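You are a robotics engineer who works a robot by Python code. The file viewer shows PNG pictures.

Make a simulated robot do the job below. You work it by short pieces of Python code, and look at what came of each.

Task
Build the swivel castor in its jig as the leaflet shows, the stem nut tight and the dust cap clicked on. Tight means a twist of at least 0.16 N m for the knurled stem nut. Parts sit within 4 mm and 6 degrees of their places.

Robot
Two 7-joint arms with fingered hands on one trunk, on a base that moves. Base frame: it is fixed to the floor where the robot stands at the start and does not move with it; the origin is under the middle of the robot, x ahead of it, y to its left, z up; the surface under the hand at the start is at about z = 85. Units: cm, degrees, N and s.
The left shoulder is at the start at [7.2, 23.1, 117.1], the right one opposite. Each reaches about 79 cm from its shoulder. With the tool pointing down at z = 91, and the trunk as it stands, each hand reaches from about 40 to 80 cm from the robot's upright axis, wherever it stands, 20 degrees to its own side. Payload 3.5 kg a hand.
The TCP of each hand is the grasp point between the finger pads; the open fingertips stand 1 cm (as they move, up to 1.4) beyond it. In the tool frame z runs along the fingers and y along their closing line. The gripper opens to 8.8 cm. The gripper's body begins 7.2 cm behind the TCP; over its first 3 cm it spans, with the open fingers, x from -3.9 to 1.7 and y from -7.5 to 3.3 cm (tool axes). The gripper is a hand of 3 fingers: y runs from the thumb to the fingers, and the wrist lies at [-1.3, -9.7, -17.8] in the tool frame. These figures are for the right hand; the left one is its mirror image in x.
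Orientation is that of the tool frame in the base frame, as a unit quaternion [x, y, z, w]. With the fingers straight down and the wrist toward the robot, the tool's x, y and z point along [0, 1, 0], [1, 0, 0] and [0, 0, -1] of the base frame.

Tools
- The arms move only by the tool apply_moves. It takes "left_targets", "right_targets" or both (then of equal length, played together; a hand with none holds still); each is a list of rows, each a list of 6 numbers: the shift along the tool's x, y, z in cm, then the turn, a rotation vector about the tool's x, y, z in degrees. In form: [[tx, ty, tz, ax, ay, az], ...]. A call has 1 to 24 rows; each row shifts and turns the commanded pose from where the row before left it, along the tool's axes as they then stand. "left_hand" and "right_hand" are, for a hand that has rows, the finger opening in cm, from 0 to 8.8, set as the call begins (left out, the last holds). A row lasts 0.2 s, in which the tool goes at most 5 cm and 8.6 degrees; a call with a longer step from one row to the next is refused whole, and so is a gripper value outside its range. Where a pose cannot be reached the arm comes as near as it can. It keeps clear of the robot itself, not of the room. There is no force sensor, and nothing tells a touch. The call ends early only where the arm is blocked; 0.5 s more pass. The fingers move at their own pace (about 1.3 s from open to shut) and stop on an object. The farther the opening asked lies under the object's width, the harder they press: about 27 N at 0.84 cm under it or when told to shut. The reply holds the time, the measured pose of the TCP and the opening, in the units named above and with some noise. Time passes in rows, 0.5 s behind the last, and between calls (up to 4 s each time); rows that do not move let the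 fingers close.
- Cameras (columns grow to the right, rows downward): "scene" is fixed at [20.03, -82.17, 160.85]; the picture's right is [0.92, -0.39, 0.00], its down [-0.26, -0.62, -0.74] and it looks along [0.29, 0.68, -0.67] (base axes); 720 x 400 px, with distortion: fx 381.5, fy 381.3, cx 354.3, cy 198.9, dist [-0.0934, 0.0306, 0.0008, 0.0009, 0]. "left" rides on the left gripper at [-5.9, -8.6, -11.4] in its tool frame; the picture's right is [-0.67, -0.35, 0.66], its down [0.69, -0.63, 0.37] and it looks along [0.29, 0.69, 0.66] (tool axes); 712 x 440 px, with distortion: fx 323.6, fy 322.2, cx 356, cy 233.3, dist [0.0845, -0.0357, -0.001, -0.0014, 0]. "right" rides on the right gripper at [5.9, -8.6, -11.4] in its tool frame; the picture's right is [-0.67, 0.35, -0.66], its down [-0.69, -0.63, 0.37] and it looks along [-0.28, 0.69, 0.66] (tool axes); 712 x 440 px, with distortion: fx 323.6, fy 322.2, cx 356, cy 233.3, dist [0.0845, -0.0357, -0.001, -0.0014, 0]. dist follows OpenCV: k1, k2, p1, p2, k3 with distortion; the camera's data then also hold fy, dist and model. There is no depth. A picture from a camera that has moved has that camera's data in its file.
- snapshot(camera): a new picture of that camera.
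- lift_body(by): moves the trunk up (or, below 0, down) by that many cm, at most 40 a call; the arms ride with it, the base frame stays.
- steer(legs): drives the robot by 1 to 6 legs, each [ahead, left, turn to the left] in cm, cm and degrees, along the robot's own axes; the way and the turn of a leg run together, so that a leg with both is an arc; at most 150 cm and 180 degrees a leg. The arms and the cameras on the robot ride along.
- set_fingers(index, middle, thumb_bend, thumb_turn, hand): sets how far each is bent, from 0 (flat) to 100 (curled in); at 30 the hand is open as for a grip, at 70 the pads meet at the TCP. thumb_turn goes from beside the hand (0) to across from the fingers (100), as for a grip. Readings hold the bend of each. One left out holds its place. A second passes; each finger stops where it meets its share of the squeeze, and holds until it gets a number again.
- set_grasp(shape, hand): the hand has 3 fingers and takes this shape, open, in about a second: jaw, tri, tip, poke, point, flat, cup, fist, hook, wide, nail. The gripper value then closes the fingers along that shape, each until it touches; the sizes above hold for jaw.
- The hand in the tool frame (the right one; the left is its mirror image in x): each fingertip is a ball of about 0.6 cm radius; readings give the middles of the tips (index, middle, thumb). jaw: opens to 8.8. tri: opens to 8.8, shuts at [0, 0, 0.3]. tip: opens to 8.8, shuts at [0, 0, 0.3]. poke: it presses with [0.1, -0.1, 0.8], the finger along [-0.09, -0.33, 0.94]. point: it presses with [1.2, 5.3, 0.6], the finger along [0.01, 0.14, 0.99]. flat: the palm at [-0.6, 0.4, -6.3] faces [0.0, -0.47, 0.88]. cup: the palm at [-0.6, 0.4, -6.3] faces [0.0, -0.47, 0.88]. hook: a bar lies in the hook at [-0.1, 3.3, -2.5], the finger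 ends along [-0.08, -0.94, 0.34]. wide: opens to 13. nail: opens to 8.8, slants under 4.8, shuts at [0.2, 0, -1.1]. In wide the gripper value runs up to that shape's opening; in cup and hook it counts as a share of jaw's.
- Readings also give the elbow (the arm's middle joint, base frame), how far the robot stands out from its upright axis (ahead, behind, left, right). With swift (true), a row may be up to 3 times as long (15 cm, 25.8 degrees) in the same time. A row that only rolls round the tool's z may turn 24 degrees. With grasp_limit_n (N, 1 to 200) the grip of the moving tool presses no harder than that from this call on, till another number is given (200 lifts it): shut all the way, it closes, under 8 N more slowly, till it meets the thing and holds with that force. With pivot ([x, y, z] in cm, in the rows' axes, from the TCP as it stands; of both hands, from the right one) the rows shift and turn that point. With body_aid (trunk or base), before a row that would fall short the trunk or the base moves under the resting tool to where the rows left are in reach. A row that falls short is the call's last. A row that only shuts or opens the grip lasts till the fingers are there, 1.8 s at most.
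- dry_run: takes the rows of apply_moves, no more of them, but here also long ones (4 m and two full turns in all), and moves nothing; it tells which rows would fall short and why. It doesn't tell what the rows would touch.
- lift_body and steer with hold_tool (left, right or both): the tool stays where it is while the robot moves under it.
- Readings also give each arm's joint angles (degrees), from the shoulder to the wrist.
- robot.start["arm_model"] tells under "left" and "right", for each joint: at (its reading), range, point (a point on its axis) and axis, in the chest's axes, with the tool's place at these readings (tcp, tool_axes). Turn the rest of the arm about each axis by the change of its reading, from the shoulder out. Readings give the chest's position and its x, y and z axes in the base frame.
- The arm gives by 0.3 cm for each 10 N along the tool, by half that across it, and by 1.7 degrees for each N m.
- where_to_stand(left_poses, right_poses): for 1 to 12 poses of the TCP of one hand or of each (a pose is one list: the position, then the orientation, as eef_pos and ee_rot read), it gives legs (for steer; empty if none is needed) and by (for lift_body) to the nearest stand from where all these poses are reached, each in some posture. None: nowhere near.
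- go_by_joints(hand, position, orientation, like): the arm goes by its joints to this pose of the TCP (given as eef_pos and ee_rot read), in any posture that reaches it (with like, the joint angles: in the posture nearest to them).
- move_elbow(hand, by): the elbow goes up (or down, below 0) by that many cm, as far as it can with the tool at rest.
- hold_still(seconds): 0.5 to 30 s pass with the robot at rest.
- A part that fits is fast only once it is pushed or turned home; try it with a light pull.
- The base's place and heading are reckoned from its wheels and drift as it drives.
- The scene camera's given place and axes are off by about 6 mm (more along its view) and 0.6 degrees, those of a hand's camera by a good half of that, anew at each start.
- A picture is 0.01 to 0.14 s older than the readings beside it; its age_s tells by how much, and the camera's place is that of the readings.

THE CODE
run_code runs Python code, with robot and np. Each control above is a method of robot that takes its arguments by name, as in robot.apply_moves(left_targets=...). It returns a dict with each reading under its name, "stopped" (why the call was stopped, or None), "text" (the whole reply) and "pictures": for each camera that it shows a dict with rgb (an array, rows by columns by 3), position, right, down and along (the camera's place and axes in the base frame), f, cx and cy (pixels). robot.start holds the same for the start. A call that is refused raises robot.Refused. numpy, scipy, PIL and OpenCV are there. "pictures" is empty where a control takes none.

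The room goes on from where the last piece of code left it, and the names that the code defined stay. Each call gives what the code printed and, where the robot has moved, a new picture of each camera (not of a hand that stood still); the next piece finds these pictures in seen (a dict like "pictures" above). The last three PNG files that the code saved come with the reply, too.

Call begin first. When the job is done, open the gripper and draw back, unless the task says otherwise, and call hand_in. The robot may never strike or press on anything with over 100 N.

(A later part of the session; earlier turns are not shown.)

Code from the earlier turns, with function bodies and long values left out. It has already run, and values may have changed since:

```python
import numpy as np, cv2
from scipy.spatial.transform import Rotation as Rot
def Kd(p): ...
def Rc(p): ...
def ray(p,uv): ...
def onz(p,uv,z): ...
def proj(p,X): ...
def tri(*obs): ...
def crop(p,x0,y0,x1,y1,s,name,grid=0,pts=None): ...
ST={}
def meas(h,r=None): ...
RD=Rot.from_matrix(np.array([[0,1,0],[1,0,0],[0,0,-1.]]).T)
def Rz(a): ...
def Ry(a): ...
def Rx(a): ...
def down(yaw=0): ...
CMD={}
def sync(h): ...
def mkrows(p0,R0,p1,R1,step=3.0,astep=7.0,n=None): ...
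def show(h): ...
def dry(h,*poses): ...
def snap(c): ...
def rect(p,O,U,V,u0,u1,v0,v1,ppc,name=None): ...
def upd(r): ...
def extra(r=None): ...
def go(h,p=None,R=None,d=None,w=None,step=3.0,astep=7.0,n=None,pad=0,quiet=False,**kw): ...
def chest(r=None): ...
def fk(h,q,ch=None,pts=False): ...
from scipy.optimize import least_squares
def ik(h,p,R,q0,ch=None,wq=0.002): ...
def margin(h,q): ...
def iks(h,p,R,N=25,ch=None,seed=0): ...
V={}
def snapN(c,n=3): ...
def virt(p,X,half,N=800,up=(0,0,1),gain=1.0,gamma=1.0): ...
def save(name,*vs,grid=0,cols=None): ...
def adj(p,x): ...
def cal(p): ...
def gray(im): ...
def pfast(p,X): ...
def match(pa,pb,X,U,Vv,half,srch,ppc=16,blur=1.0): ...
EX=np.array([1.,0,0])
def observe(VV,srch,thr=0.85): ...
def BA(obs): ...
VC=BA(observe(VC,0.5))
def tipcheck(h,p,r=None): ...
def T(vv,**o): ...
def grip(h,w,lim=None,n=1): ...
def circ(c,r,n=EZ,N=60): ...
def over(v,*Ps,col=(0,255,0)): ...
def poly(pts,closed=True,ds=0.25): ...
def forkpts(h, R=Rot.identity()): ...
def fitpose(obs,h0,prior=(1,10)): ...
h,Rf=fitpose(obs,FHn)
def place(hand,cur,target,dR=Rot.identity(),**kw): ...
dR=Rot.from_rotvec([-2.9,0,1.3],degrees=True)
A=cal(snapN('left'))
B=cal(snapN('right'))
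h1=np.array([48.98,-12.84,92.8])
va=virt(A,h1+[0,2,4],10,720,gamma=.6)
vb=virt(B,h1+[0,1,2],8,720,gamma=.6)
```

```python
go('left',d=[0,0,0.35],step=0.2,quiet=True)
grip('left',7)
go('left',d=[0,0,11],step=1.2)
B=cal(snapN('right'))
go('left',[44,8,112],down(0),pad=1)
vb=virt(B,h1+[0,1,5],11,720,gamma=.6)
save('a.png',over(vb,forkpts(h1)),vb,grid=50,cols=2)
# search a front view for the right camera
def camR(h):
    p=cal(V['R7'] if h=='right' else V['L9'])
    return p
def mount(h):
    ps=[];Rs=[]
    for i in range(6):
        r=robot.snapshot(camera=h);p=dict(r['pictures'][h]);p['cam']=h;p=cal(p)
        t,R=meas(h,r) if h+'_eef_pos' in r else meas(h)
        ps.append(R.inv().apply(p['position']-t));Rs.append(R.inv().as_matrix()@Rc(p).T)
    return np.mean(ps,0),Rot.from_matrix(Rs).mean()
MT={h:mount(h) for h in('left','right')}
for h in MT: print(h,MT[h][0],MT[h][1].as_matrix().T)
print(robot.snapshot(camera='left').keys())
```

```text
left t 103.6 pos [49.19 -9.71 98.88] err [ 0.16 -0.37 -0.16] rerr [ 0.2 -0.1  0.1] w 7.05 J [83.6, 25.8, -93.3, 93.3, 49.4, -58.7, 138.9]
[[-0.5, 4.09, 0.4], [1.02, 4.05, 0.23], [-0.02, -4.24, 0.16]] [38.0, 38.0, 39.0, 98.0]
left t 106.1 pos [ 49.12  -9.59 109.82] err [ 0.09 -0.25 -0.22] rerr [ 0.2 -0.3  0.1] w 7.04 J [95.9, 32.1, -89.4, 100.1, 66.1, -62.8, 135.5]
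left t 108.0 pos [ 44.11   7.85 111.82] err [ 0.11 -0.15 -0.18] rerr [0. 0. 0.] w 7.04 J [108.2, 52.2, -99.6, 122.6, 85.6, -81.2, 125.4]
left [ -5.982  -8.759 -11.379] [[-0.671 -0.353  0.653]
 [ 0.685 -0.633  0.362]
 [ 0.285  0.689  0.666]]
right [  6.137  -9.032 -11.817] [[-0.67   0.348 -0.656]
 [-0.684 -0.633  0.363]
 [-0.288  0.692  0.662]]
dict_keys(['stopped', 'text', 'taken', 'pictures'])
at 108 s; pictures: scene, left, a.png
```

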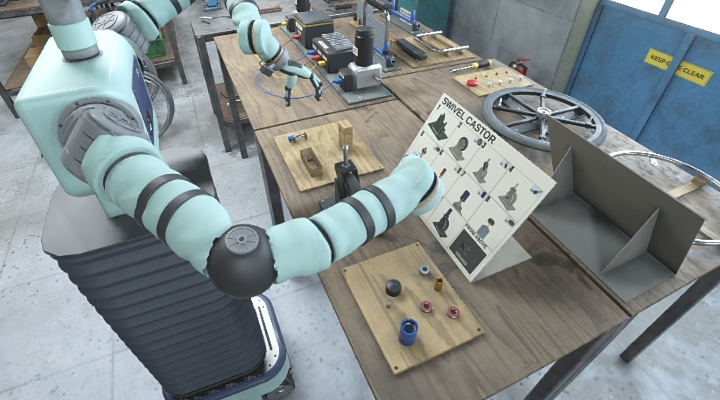

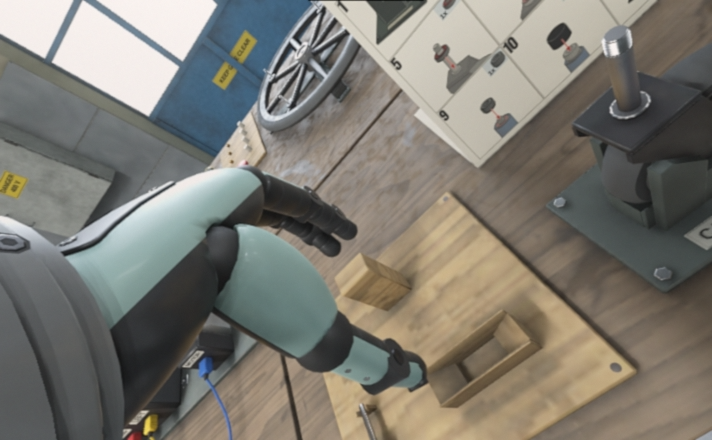

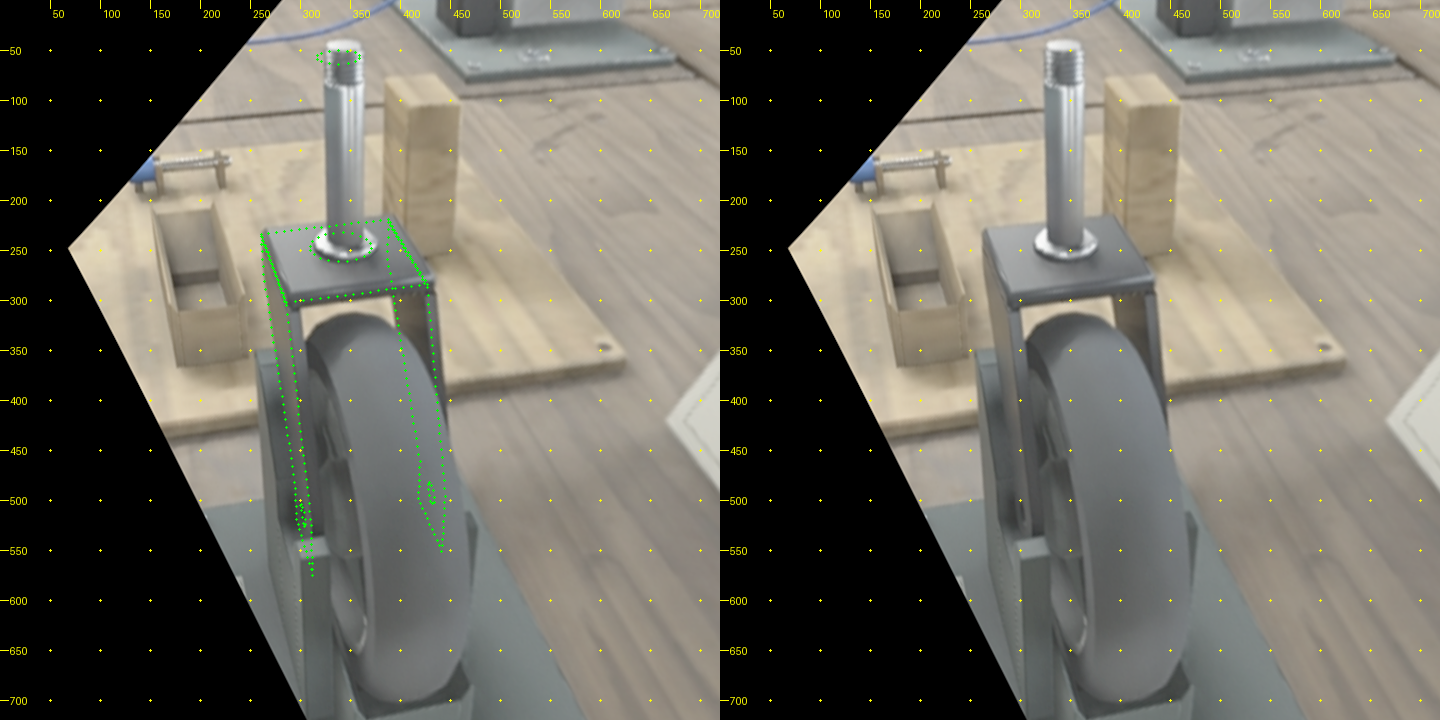

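```python
CMD['left']=(CMD['left'][0]+np.array([0.09,-0.18,-0.15]),CMD['left'][1])
Rr=Rz(25)*Ry(-18)*RD
q,e=ik('right',np.array([49,-25,95.]),Rr,ST['r']['right_joint angles']);print(q,e)
RP=Ry(-10)*down(-90)
for p in([43.95,28.06,88],[43.95,28.06,100],[39,-12.84,93],[43.5,-12.84,93]):
    q,e=ik('left',np.array(p),RP,ST['r']['left_joint angles']);print(p,np.round(q),round(e,2))
go('right',[50,-28,103],Rr,quiet=True)
go('right',[49,-25,95],Rr,pad=1)
V['Q1']=snapN('right',4);B=cal(V['Q1'])
go('left',[45,31,100],down(-45),w=4,pad=1)
V['Q2']=snapN('left',4)
go('left',[48,29,96],down(-90),pad=1)
V['Q3']=snapN('left',4)
save('a.png',virt(B,[46.85,-12.84,92.9],3.5,720,gamma=.5),virt(B,[46.85,-12.84,96],12,720,gamma=.6),grid=50)
```

```text
[ 10.785  40.223 -13.695 107.251  56.952 -55.417  14.853] 0.004130956101237895
[43.95, 28.06, 88] [  82.   61. -130.   86.    0.   31.   35.] 0.01
[43.95, 28.06, 100] [ 46.  76. -55. 100. 131. -62. -58.] 0.01
[39, -12.84, 93] [ 104.    9. -123.   87.   34.   -7.   68.] 0.0
[43.5, -12.84, 93] [ 77.  16. -89.  77.  88. -38.  -6.] 0.01
right t 110.5 pos [ 48.89 -24.98  95.12] err [-0.11  0.02  0.12] rerr [0.2 0.  0.1] w 8.76 J [31.3, 68.4, -52.7, 109.4, 34.1, -31.4, 56.3]
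left t 113.0 pos [44.93 31.15 99.99] err [-0.07  0.15 -0.01] rerr [0.1 0.  0.3] w 3.96 J [82.8, 85.7, -107.5, 107.4, 117.2, -23.2, -18.8]
left t 114.7 pos [47.88 28.93 95.94] err [-0.12 -0.07 -0.06] rerr [-0.3  0.2 -0. ] w 3.96 J [64.0, 66.3, -80.6, 76.4, 151.3, -68.3, -67.9]
at 115 s; pictures: scene, right, left, a.png
```

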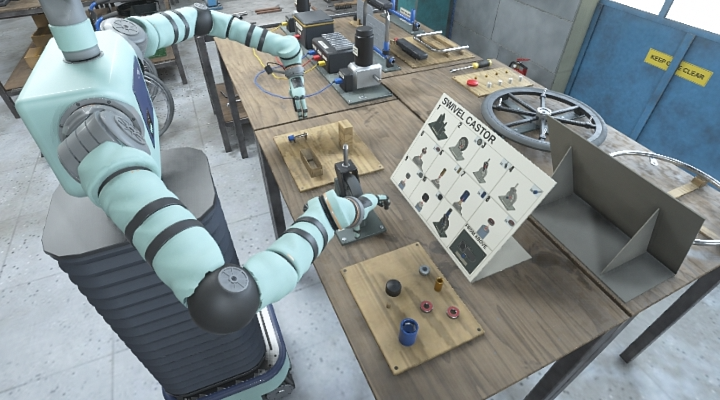

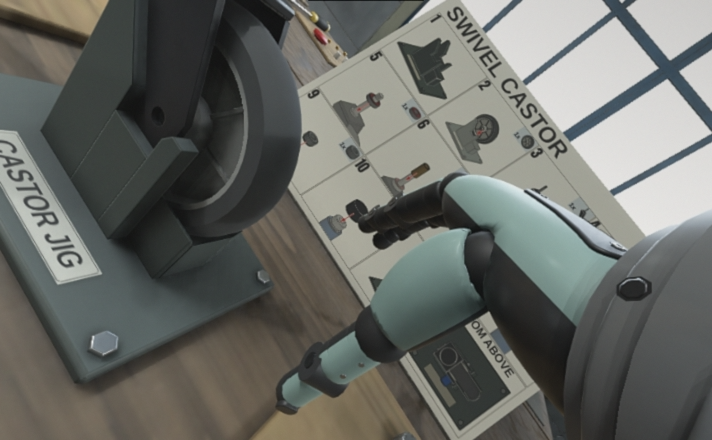

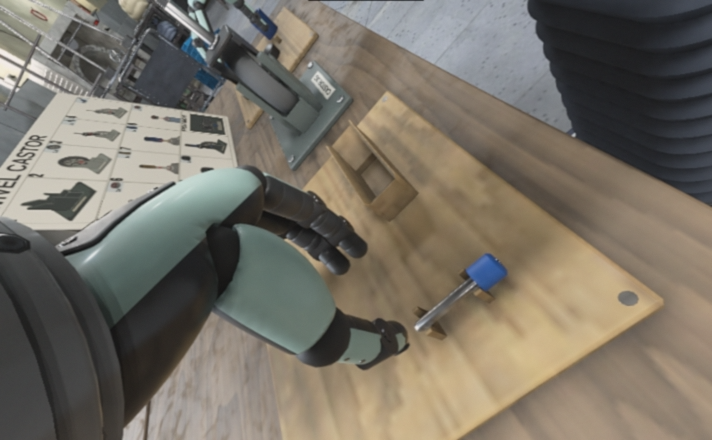

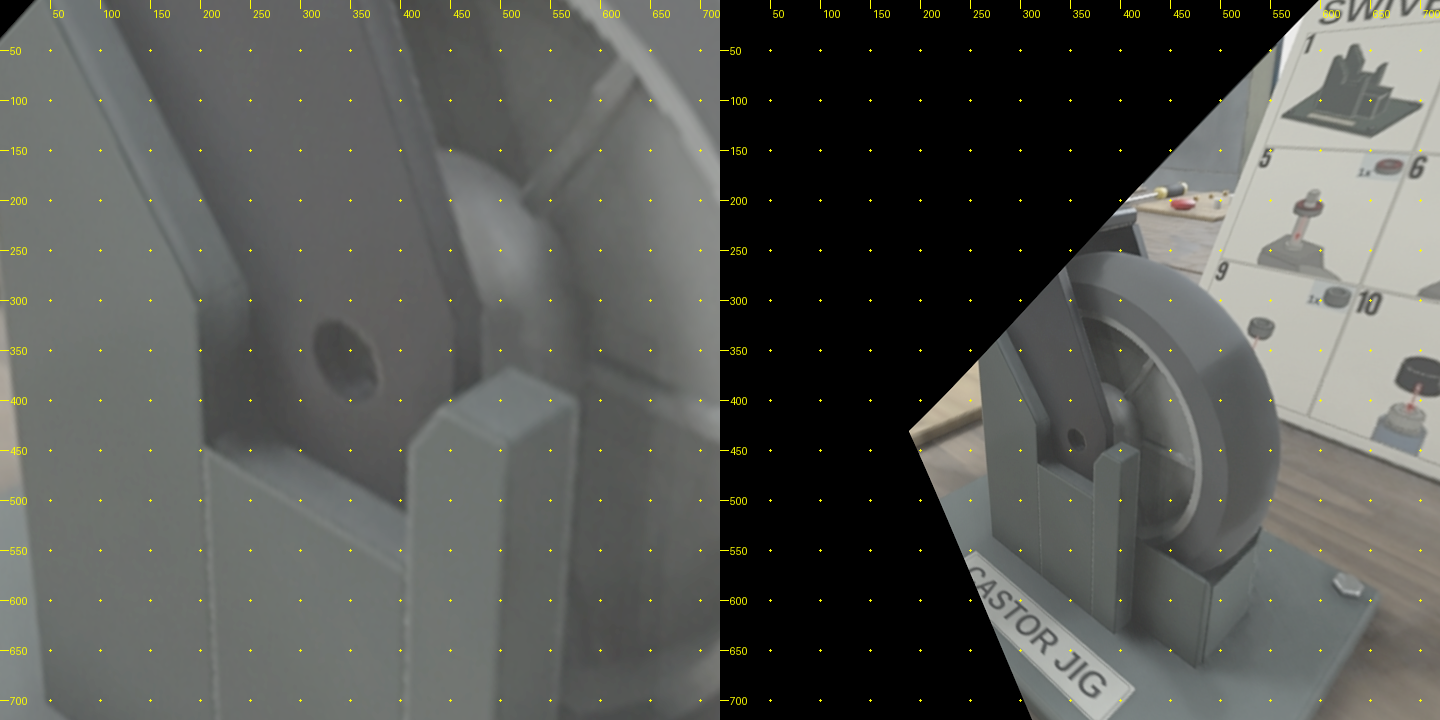

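```python
Rr2=Rz(-10)*Ry(-18)*RD
q,e=ik('right',np.array([45,-23.5,93.]),Rr2,ST['r']['right_joint angles']);print(q,e)
dry('right',([45,-24.5,94],Rr2))
go('right',[45,-24.5,94],Rr2,pad=1)
V['Q4']=snapN('right',4)
H0=[46.85,-12.84,92.9]
vh={k:virt(cal(V[k]),H0,2.5,720,gamma=.45) for k in('Q1','Q4')}
save('a.png',*vh.values(),grid=50)
PC=np.array([46.3,28.06,87.6]);vp={k:virt(cal(V[k]),PC,4.5,720,gamma=0.7) for k in('Q2','Q3')}
Pp=[circ([43.2,28.06,87.6],.92,EX,20),circ([45.1,28.06,87.6],.92,EX,20),circ([49.6,28.06,87.6],.37,EX,10),[[50.05,28.06,87.6]]]
save('b.png',*[over(v,*Pp) for v in vp.values()],grid=50)
```

```text
[ 14.024  44.036 -37.313 119.766  17.455 -84.461  90.884] 0.001804623177604369
every row is in reach
right fingertips at the last pose, as now bent (base frame): [[49.7, -24.8, 95.3], [49.5, -26.2, 95.2], [40.3, -23.6, 92.3]]
right t 116.7 pos [ 44.73 -24.47  94.01] err [-0.27  0.03  0.01] rerr [ 0.2 -0.1  0.3] w 8.76 J [14.3, 47.5, -37.1, 122.0, 19.7, -84.6, 92.1]
at 117 s; pictures: scene, right, a.png, b.png
```

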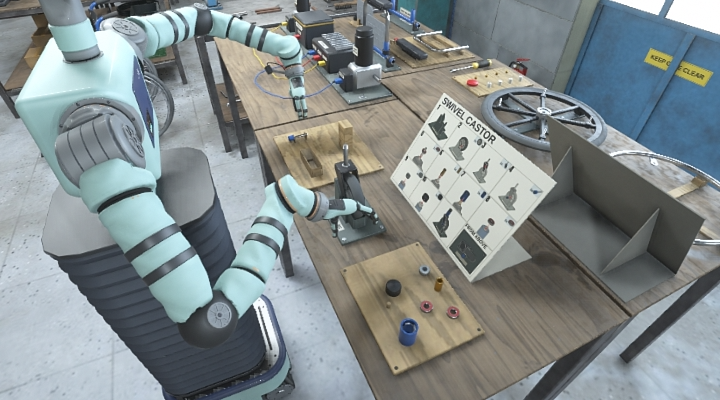

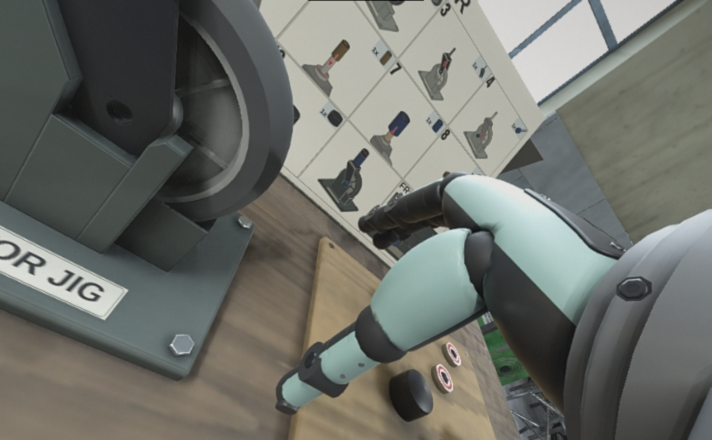

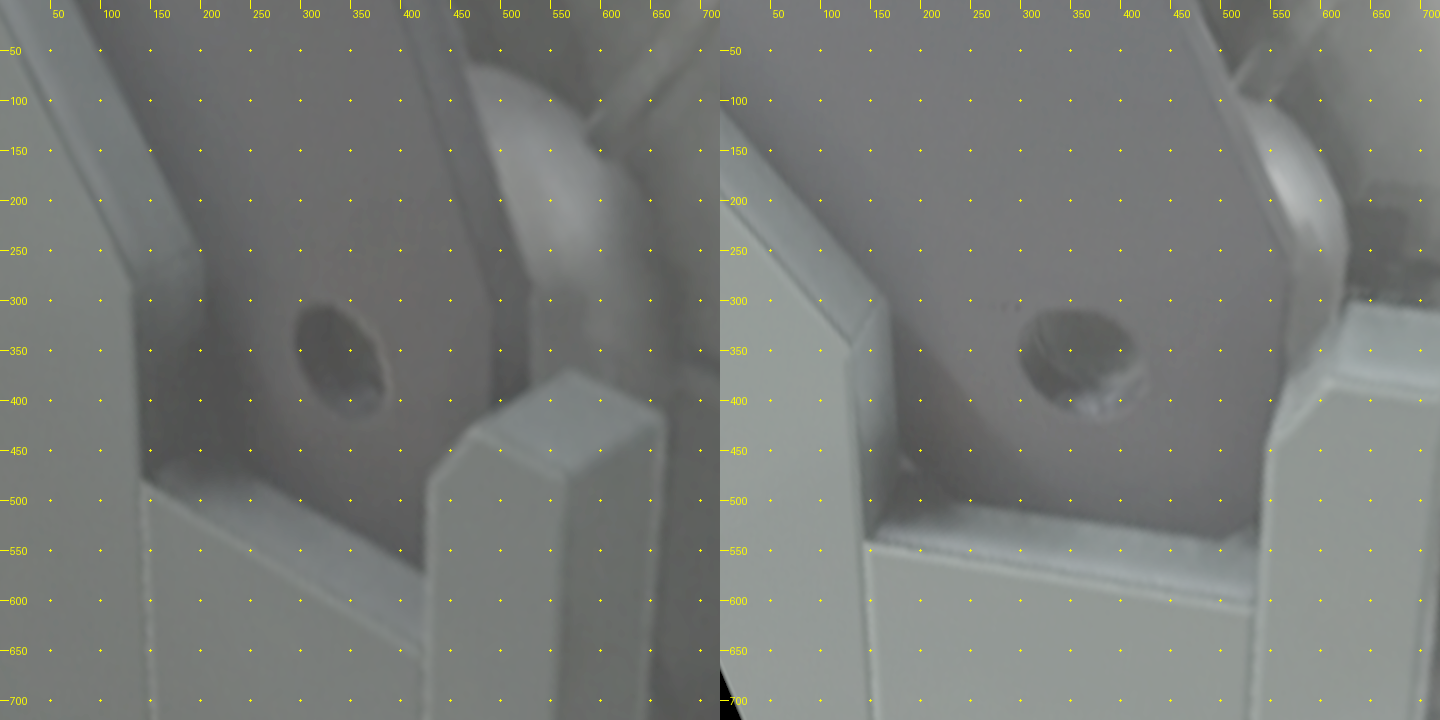

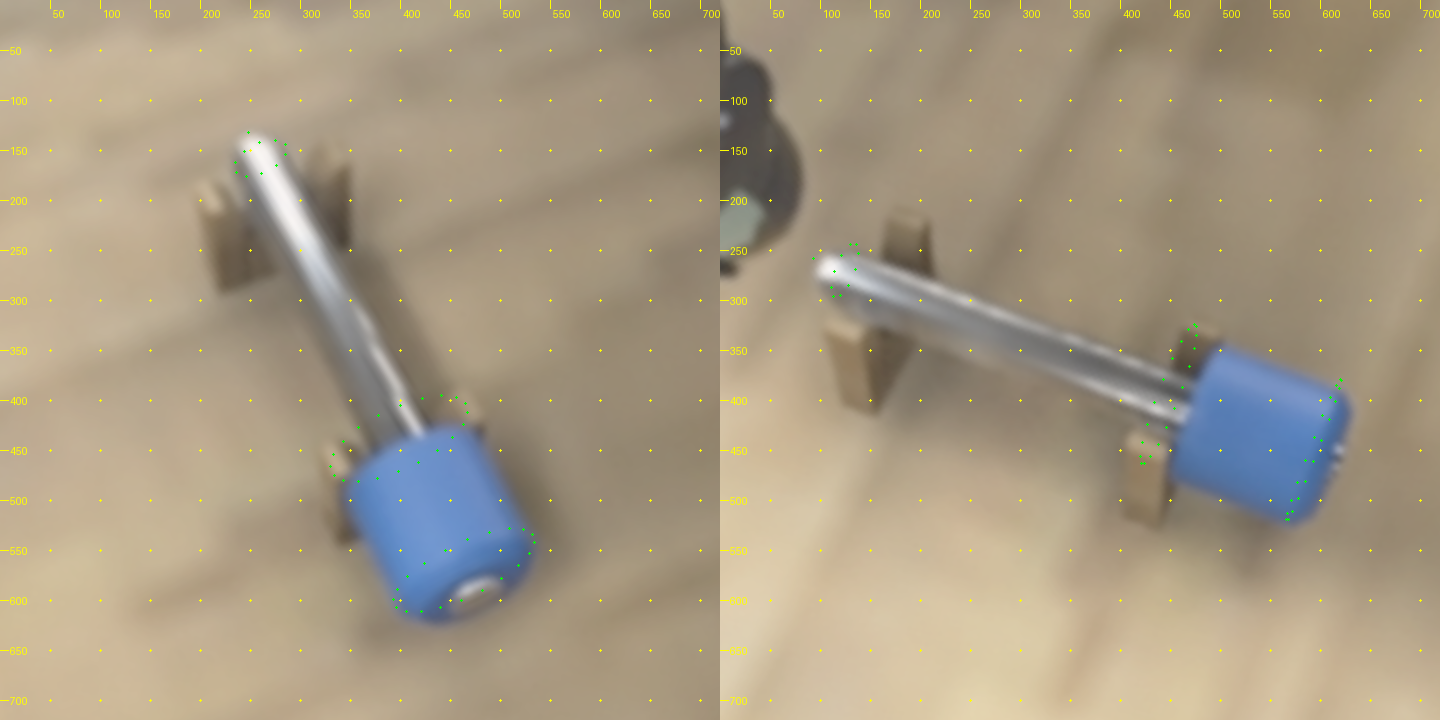

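```python
print('hole',T(vh,Q1=(340,361),Q4=(1084,365)))
print('notch L',T(vh,Q1=(143,480),Q4=(866,542)))
print('pin btn',T(vp,Q2=(476,592),Q3=(1340,455)))
print('pin tip',T(vp,Q2=(250,140),Q3=(818,267)))
# fit blue head by silhouette
def bluemask(im):
    f=im.astype(float);return (f[...,2]-f[...,0])/(f.sum(-1)/3+10)
def contour_pts(v,score,thr,seed=None,minarea=200):
    m=(score>thr).astype(np.uint8)
    m=cv2.morphologyEx(m,cv2.MORPH_CLOSE,np.ones((5,5),np.uint8))
    cs,_=cv2.findContours(m,cv2.RETR_EXTERNAL,cv2.CHAIN_APPROX_NONE)
    cs=[c for c in cs if cv2.contourArea(c)>minarea]
    c=max(cs,key=cv2.contourArea) if seed is None else max(cs,key=lambda c:cv2.pointPolygonTest(c,tuple(map(float,seed)),True))
    return c[:,0,:].astype(float)
def support(pts,N=36):
    s=np.linspace(0,2*np.pi,N,endpoint=False);D=np.c_[np.cos(s),np.sin(s)];return (pts@D.T).max(0)
views=[virt(cal(V[k]),[44,28.1,87.55],2.5,400) for k in('Q2','Q3')]+[virt(VC[k],[44,28.1,87.55],2.5,400) for k in('L1','L2','L3','L4')]
sups=[support(contour_pts(v,bluemask(v['rgb']),0.3)) for v in views]
def headpts(x):
    c=x[:3];L,r=x[3],x[4]
    return np.vstack([circ(c+[L/2,0,0],r,EX,40),circ(c+[-L/2+0.2,0,0],r,EX,40),circ(c+[-L/2,0,0],r-0.2,EX,40)])
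s=least_squares(lambda x:np.concatenate([support(pfast(v,headpts(x)))-su for v,su in zip(views,sups)]),[44,28.1,87.55,1.8,.9],loss='soft_l1')
print(s.x,np.std(s.fun))
save('a.png',*[over(v,headpts(s.x)) for v in views],cols=3)
```

```text
hole (array([ 46.55, -12.95,  93.08]), [0.3, 0.3])
notch L (array([ 45.95, -11.52,  91.69]), [1.9, 1.9])
pin btn (array([42.87, 28.05, 87.69]), [0.7, 0.6])
pin tip (array([50.02, 28.05, 87.41]), [1.2, 1.2])
[43.903 28.033 87.445  1.761  0.877] 3.5029743632400594
at 117 s; pictures: a.png
```

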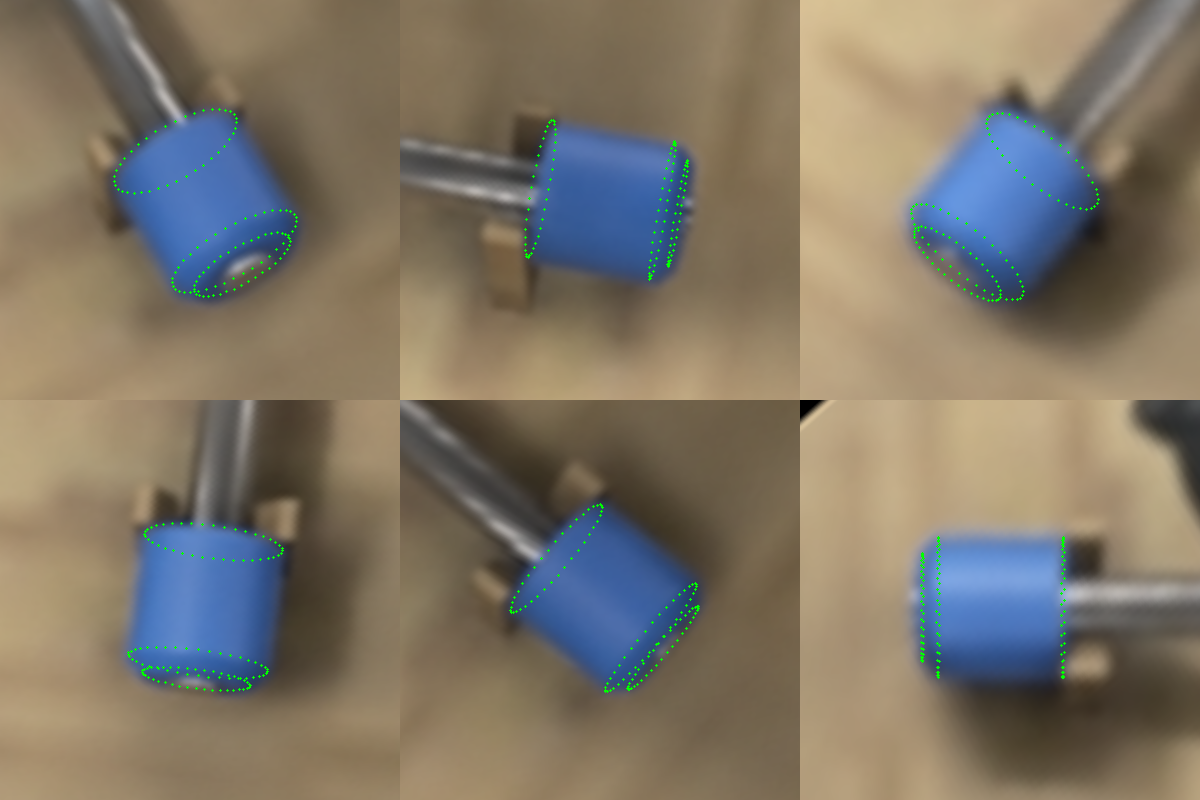

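```python
go('right',[50,-27,97],Rr,quiet=True)
r=upd(robot.set_grasp(shape='tip',hand='left'));print(r['left_fingertips'],r['left_bend'])
grip('left',3.5)
for tilt in(0,10,20):
  for lean in(0,15):
    R_=Rx(lean)*Ry(-tilt)*down(-90);q=ST['r']['left_joint angles'];out=[]
    for p in([43.9,28.03,94],[43.9,28.03,87.8],[43.9,28.03,97],[41,10,100],[39,-5,98],[39,-12.84,93],[43.5,-12.84,93]):
        q,e=ik('left',np.array(p),R_,q);out.append((round(margin('left',q)),round(e,1)))
    print(tilt,lean,out,np.round(q))
RP=Ry(-10)*down(-90)
dry('left',([43.9,28.03,94],RP),([43.9,28.03,87.8],RP),([43.9,28.03,98],RP),([39,-12.84,98],RP),([39,-12.84,93],RP),([43.5,-12.84,93],RP))
```

```text
[[-0.03, 4.91, 0.23], [0.81, -0.34, -3.75], [-0.02, -4.94, 0.09]] [31.0, 92.0, 33.0, 98.0]
left t 121.1 pos [47.89 28.96 95.93] err [-0.11 -0.04 -0.07] rerr [-0.2  0.2  0.2] w 3.52 J [62.5, 65.8, -78.4, 76.0, 149.8, -69.0, -67.0]
[[-0.03, 2.22, 0.28], [0.69, -0.34, -3.96], [0.02, -2.19, 0.27]] [55.0, 93.0, 54.0, 100.0]
0 0 [(20, np.float64(0.0)), (21, np.float64(0.0)), (19, np.float64(0.0)), (38, np.float64(0.0)), (47, np.float64(0.0)), (40, np.float64(0.0)), (37, np.float64(0.0))] [ 76.  14. -85.  67. 110. -45. -20.]
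0 15 [(39, np.float64(0.0)), (42, np.float64(0.0)), (37, np.float64(0.0)), (39, np.float64(0.0)), (50, np.float64(0.0)), (32, np.float64(0.0)), (28, np.float64(0.0))] [ 82.   5. -88.  57. 112. -61.  -9.]
10 0 [(28, np.float64(0.0)), (29, np.float64(0.0)), (27, np.float64(0.0)), (31, np.float64(0.0)), (40, np.float64(0.0)), (41, np.float64(0.0)), (38, np.float64(0.0))] [ 69.  15. -79.  76.  84. -48.  -7.]
10 15 [(44, np.float64(0.0)), (51, np.float64(0.0)), (41, np.float64(0.0)), (32, np.float64(0.0)), (45, np.float64(0.0)), (33, np.float64(0.0)), (31, np.float64(0.0))] [ 78.   8. -84.  68.  92. -61.  -0.]
20 0 [(36, np.float64(0.0)), (36, np.float64(0.0)), (36, np.float64(0.0)), (25, np.float64(0.0)), (34, np.float64(0.0)), (39, np.float64(0.0)), (38, np.float64(0.0))] [ 61.  15. -72.  83.  64. -54.  -0.]
20 15 [(37, np.float64(0.0)), (45, np.float64(0.0)), (34, np.float64(0.0)), (25, np.float64(0.0)), (39, np.float64(0.0)), (33, np.float64(0.0)), (32, np.float64(0.0))] [ 72.   9. -79.  76.  73. -66.   6.]
every row is in reach
left fingertips at the last pose, as now bent (base frame): [[43.5, -15.2, 92.7], [43.4, -12.6, 97.1], [43.5, -10.6, 92.8]]
at 121 s; pictures: scene, right, left
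```

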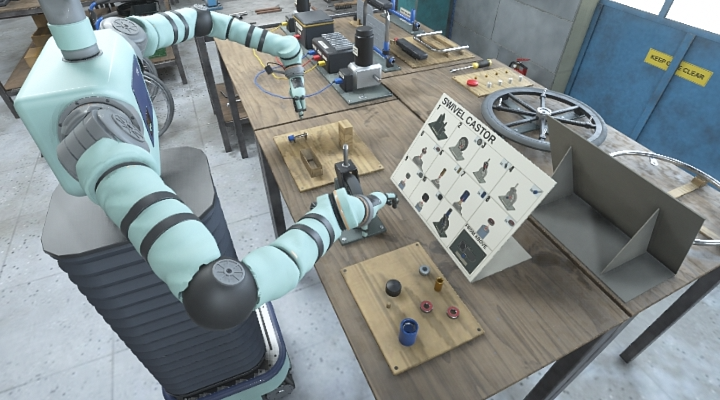

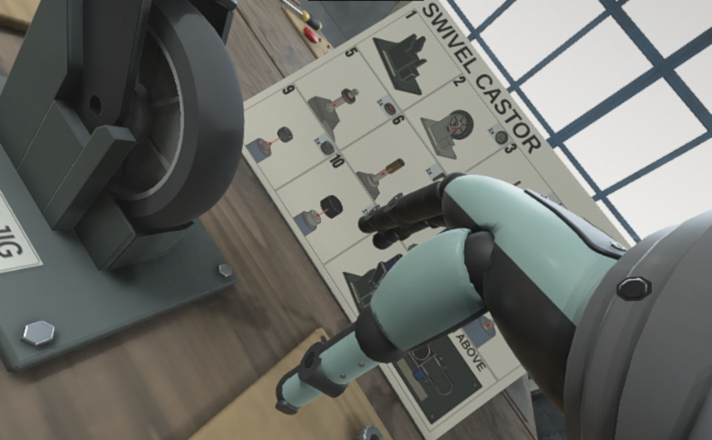

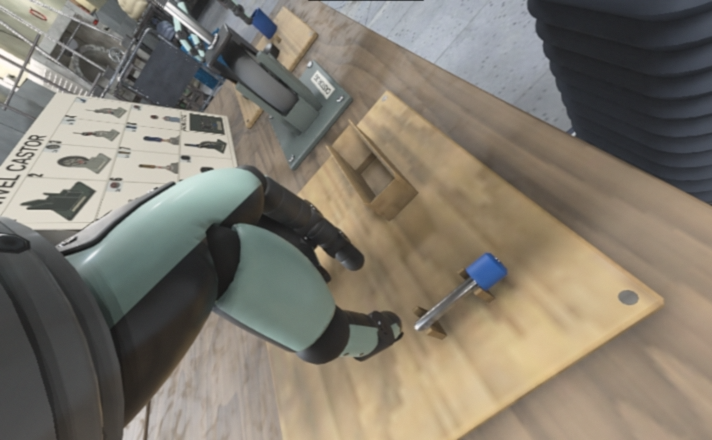

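```python
RP=Ry(-25)*down(-90)
CMD['left']=(CMD['left'][0]+np.array([-0.1,-0.04,-0.06]),CMD['left'][1])
go('left',[43.78,28.03,92],RP,pad=1)
go('left',[43.78,28.03,87.67],RP,step=0.8,pad=1)
A=cal(snapN('left'))
def tips(h,r=None):
    r=r or ST['r'];p,R=meas(h,r);return p+R.apply(r[h+'_fingertips'])
def ballpts(v,X,r=0.6,N=24):
    d=X-v['position'];d/=np.linalg.norm(d);return circ(X,r,d,N)
print(tips('left'))
va=virt(A,[43.9,28.03,87.45],4,720,gamma=.7)
save('a.png',over(va,headpts(s.x),*[ballpts(va,X) for X in tips('left')[[0,2]]]),grid=50)
```

```text
left t 122.5 pos [43.71 28.1  92.06] err [-0.07  0.07  0.06] rerr [-0.1 -0.1  0.1] w 3.64 J [45.1, 76.9, -73.0, 102.4, 123.1, -27.8, -84.4]
left t 124.1 pos [43.77 28.19 87.79] err [-0.01  0.16  0.12] rerr [-0.1  0.2 -0. ] w 3.64 J [41.3, 71.6, -72.8, 96.2, 124.7, -26.3, -91.3]
[[43.861 25.87  87.595]
 [42.776 28.508 91.582]
 [43.835 30.56  87.551]]
at 124 s; pictures: scene, left, a.png
```

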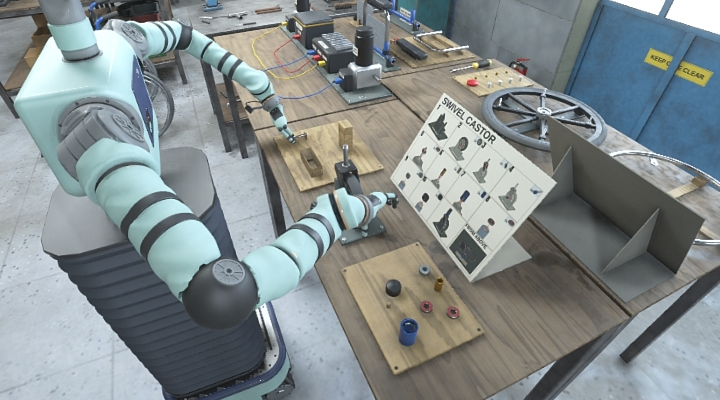

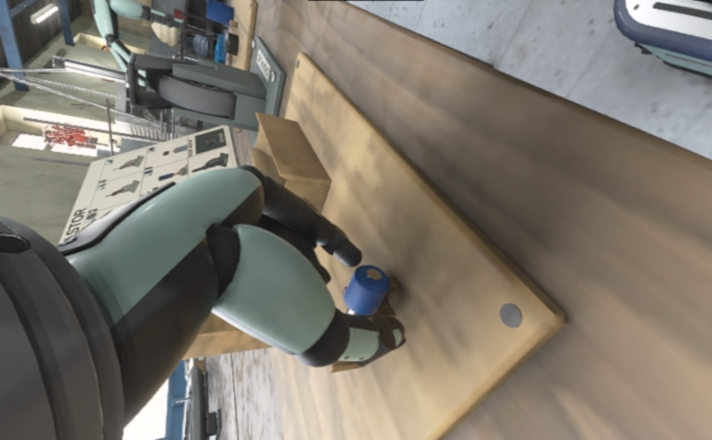

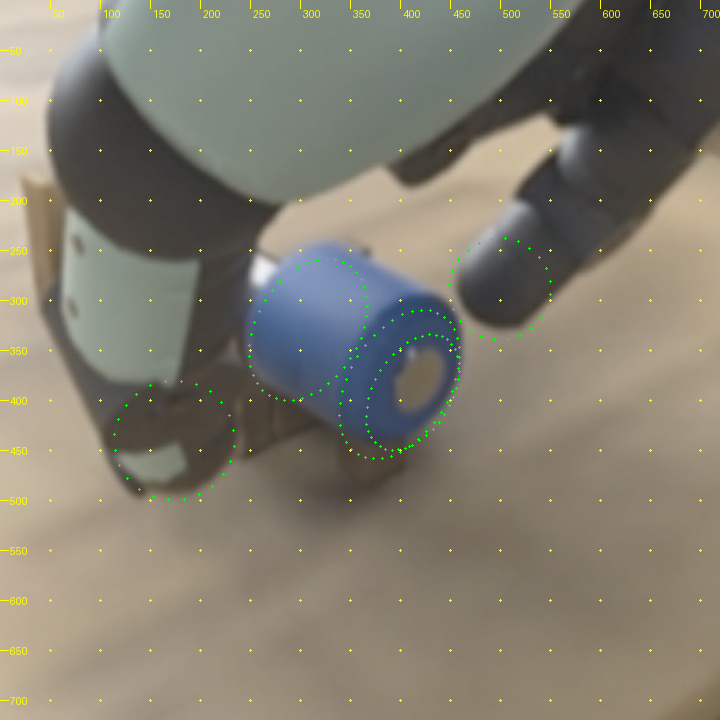

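```python
go('left',d=[0.03,-0.15,-0.12],quiet=True)
grip('left',0,15)
P0=snapN('left')
go('left',d=[0,0,2.0],step=0.4,pad=1)
P1=snapN('left');print(ST['r']['left_fingertips'])
save('a.png',crop(P0,280,220,440,400,4.5,None),crop(P1,280,220,440,400,4.5,None))
```

```text
left t 126.6 pos [43.77 28.04 87.54] err [-0.04  0.16 -0.01] rerr [ 0.   0.2 -0. ] w 1.55 J [41.3, 71.3, -73.0, 96.1, 124.4, -26.1, -91.2]
[[0.0, 1.17, 0.15], [0.69, -0.26, -4.42], [-0.01, -1.3, 0.22]] [66.0, 96.0, 64.0, 100.0]
left t 128.2 pos [43.82 28.02 89.51] err [ 0.01  0.14 -0.04] rerr [ 0.   0.2 -0. ] w 1.73 J [43.2, 73.8, -73.2, 98.9, 123.7, -26.9, -87.9]
[[-0.11, 1.19, 0.26], [0.68, -0.32, -4.88], [-0.01, -1.3, 0.22]]
at 128 s; pictures: scene, left, a.png
```

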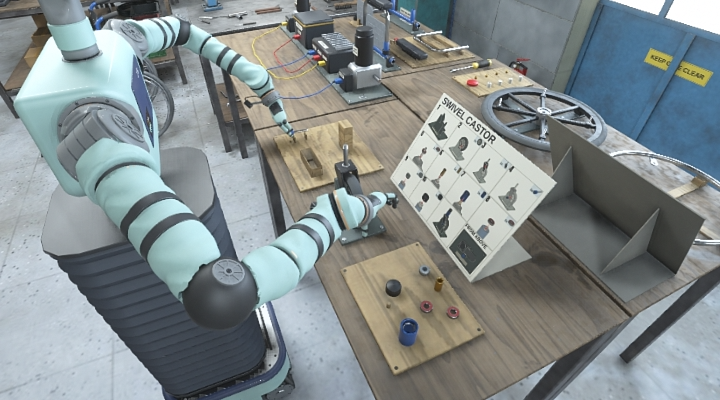

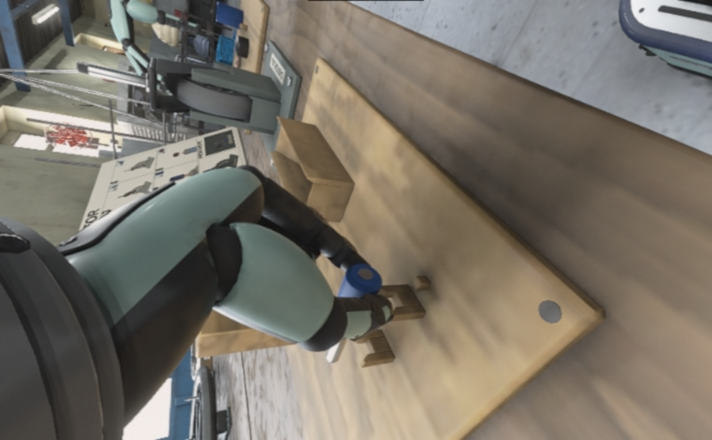

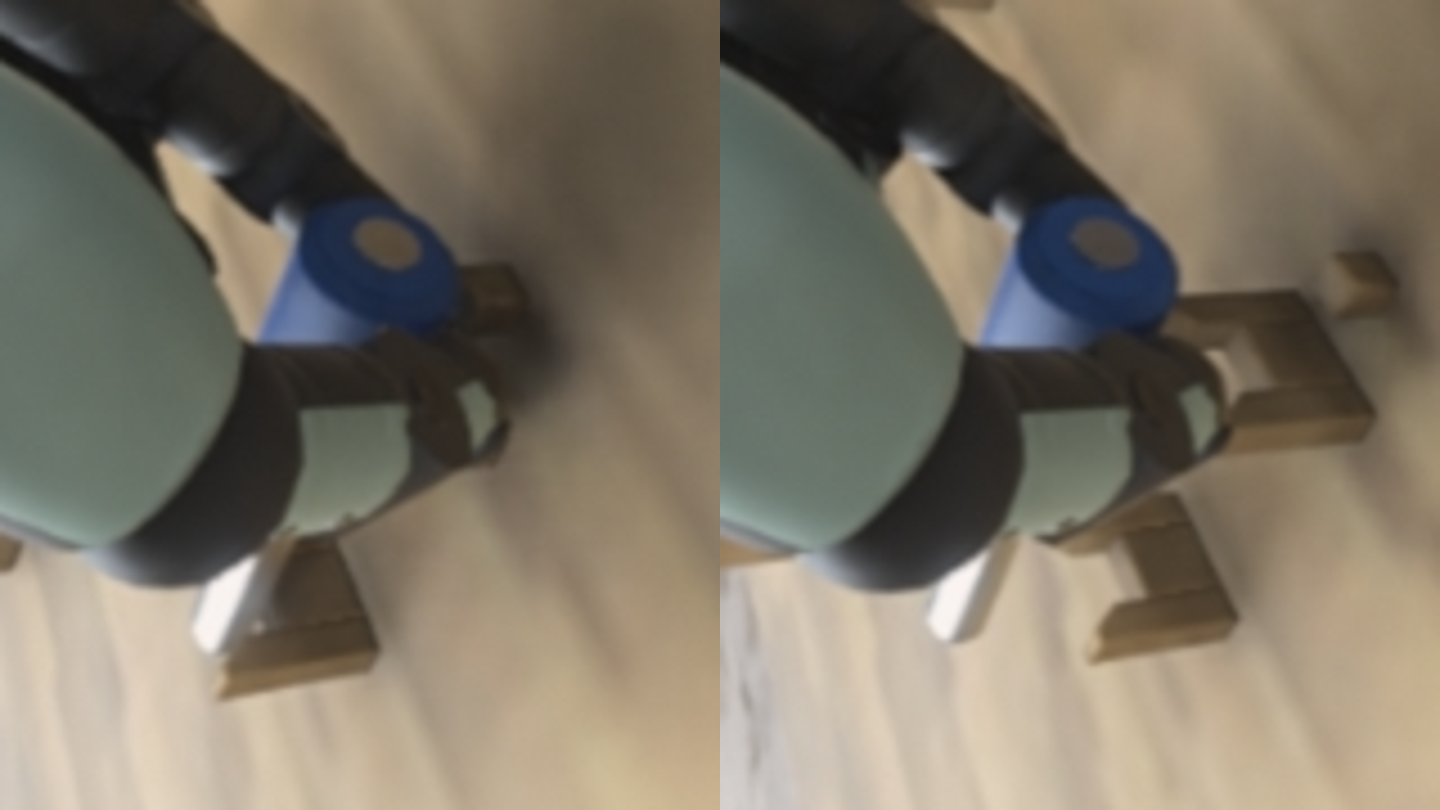

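```python
Rr3=Rz(48)*Ry(-18)*RD
go('right',[51,-26,94.5],Rr3,quiet=True)
go('left',[43.5,28,94.5],step=1.5,quiet=True)
go('left',[38.5,15,95],step=2.5,quiet=True)
go('left',[38.5,-12.9,93.2],step=2.5,pad=1)
A=cal(snapN('left'));B=cal(snapN('right'))
C0=[43.5,-12.85,92.9]
va=virt(A,C0,5,720,gamma=.55);vb=virt(B,C0,6,720,gamma=.55)
save('a.png',va,vb,grid=50)
print(tips('left'))
```

```text
left t 135.4 pos [ 38.67 -12.8   93.36] err [0.17 0.1  0.16] rerr [ 0.   0.2 -0. ] w 0.0 J [58.8, 17.3, -75.2, 98.4, 49.8, -61.5, 16.3]
[[ 38.756 -13.43   92.937]
 [ 37.562 -12.46   97.233]
 [ 38.774 -12.09   93.111]]
at 137 s; pictures: scene, right, left, a.png
```

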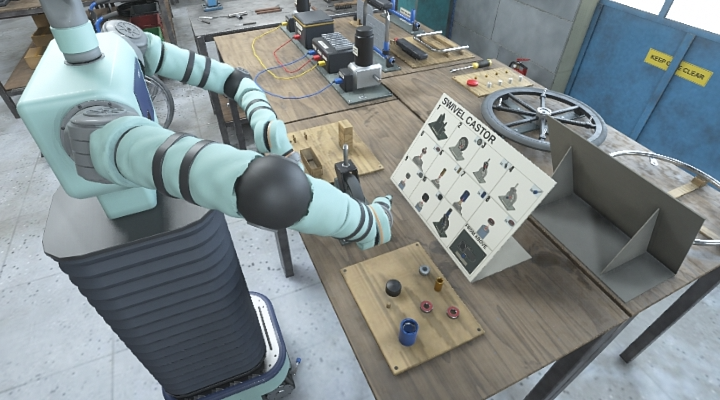

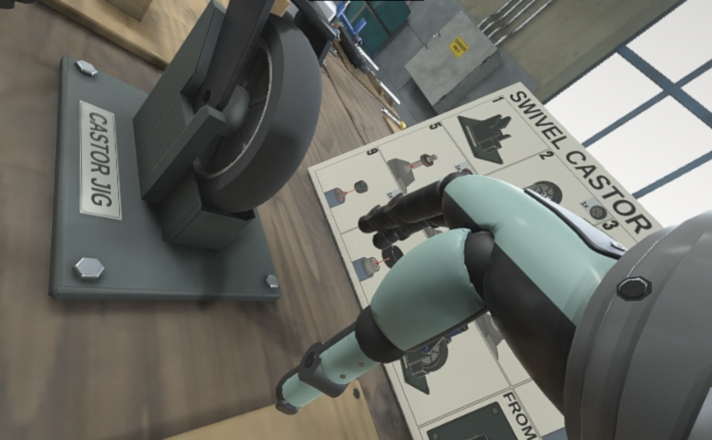

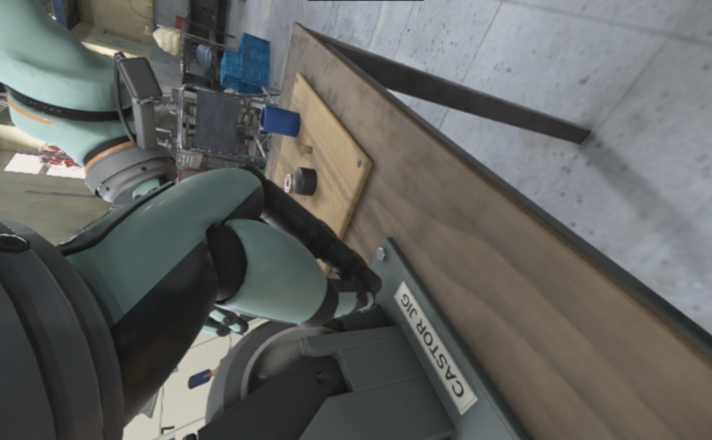

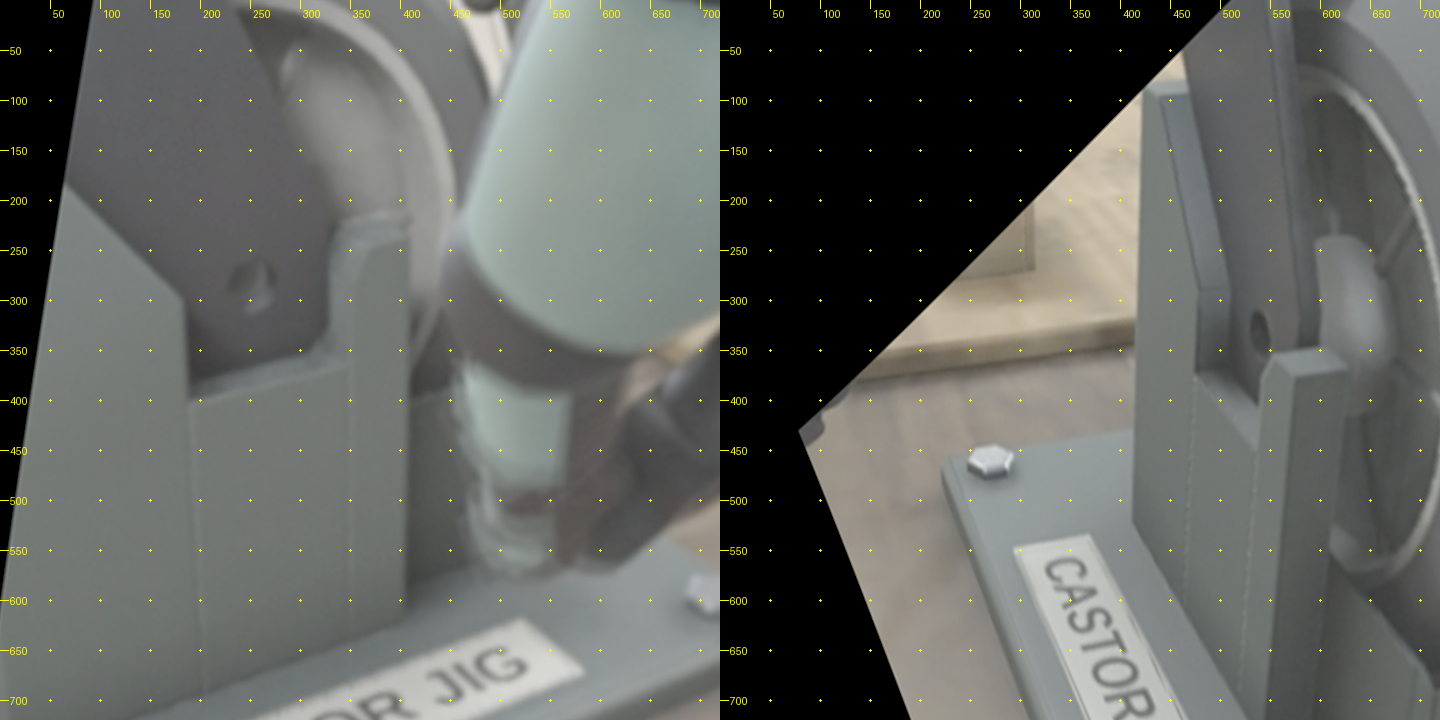

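```python
S3=snapN('scene',5)
save('a.png',crop(S3,220,280,360,400,5,None,20),crop(V['S2'],220,280,360,400,5,None,20))
save('b.png',crop(S3,240,110,400,260,4.4,None,20),crop(V['S2'],240,110,400,260,4.4,None,20))
print(onz(cal(S3),(295,367),1))
```

```text
[24.294 -9.097  1.   ]
at 137 s; pictures: a.png, b.png
```

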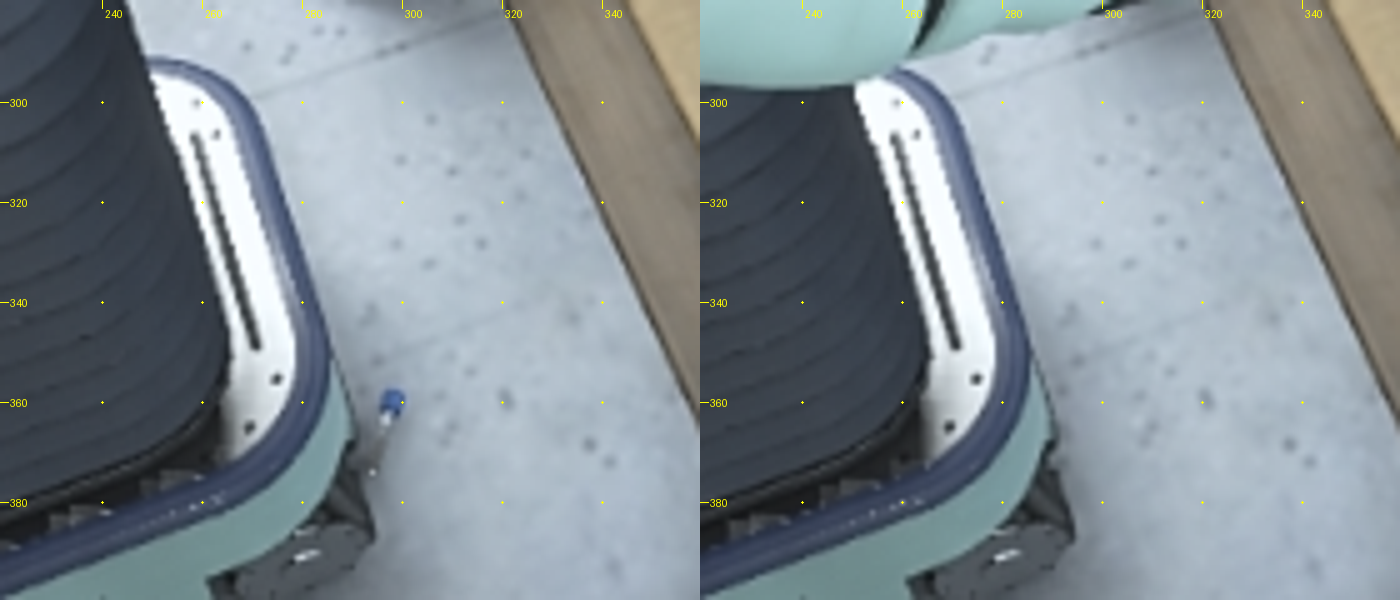

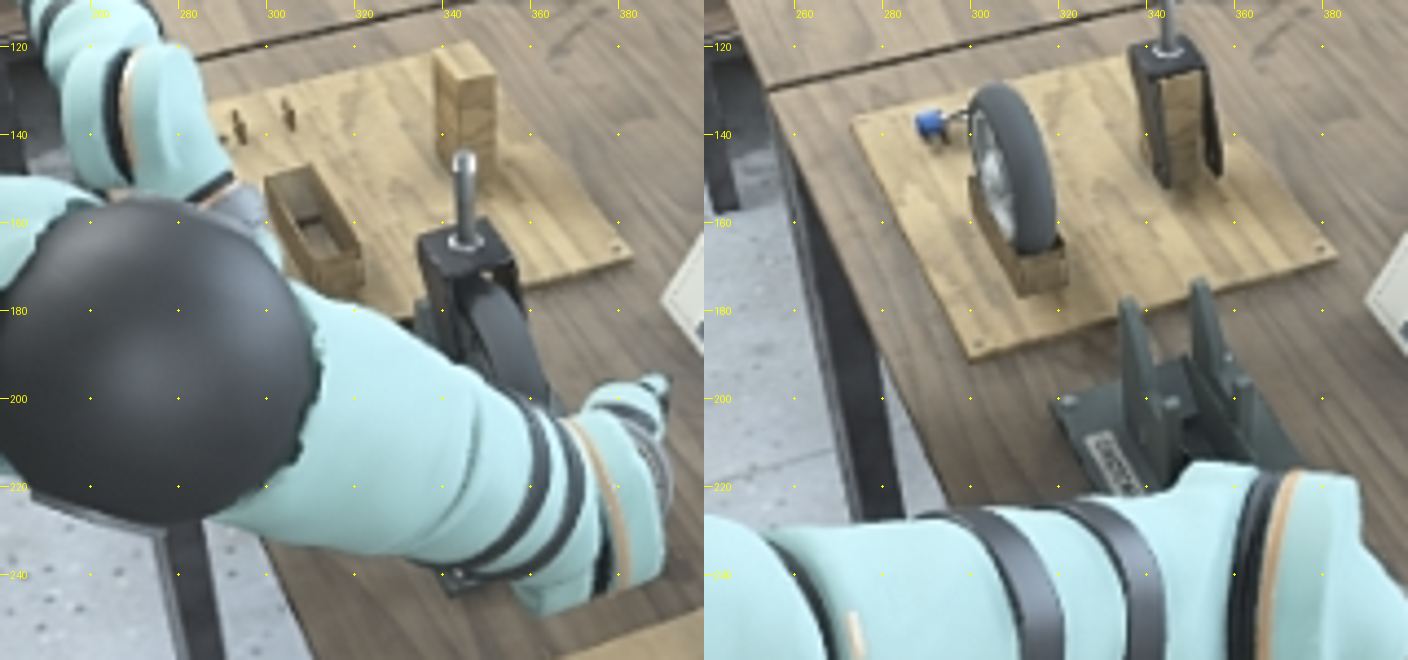

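```python
Sc=cal(S3)
print('head',onz(Sc,(298,360),0.9),'tip',onz(Sc,(293.5,375),0.4))
for z in(1.5,5,10,15,20,30):
    for nm,R_ in(('down',down(0)),('back30',Ry(30)*down(0)),('y90',down(90)*Rot.from_euler('x',-28,degrees=True)),('y90b',down(90)*Rot.from_euler('x',28,degrees=True))):
        try:
            r=robot.where_to_stand(right_poses=[[25,-8,z]+[float(x) for x in R_.as_quat()]])
            print(z,nm,r['text'][:200].replace('\n',' | '))
        except Exception as e: print(z,nm,'ERR',e)
```

```text
head [26.413 -6.608  0.9  ] tip [ 22.692 -11.866   0.4  ]
1.5 down legs: None | by: None
1.5 back30 legs: None | by: None
1.5 y90 legs: None | by: None
1.5 y90b legs: None | by: None
5 down legs: None | by: None
5 back30 legs: None | by: None
5 y90 legs: None | by: None
5 y90b legs: None | by: None
10 down legs: None | by: None
10 back30 legs: None | by: None
10 y90 legs: None | by: None
10 y90b legs: None | by: None
15 down legs: None | by: None
15 back30 legs: None | by: None
15 y90 legs: None | by: None
15 y90b legs: None | by: None
20 down legs: [[0.0, 15.0, 0.0]] | by: -30.0
20 back30 legs: [[0.0, 15.0, 0.0]] | by: -30.0
20 y90 legs: None | by: None
20 y90b legs: [[7.5, 22.5, 0.0]] | by: -30.0
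30 down legs: [[-7.5, 7.5, 0.0]] | by: -30.0
30 back30 legs: [] | by: -30.0
30 y90 legs: [] | by: -30.0
30 y90b legs: [] | by: -30.0
at 137 s; pictures: scene
```

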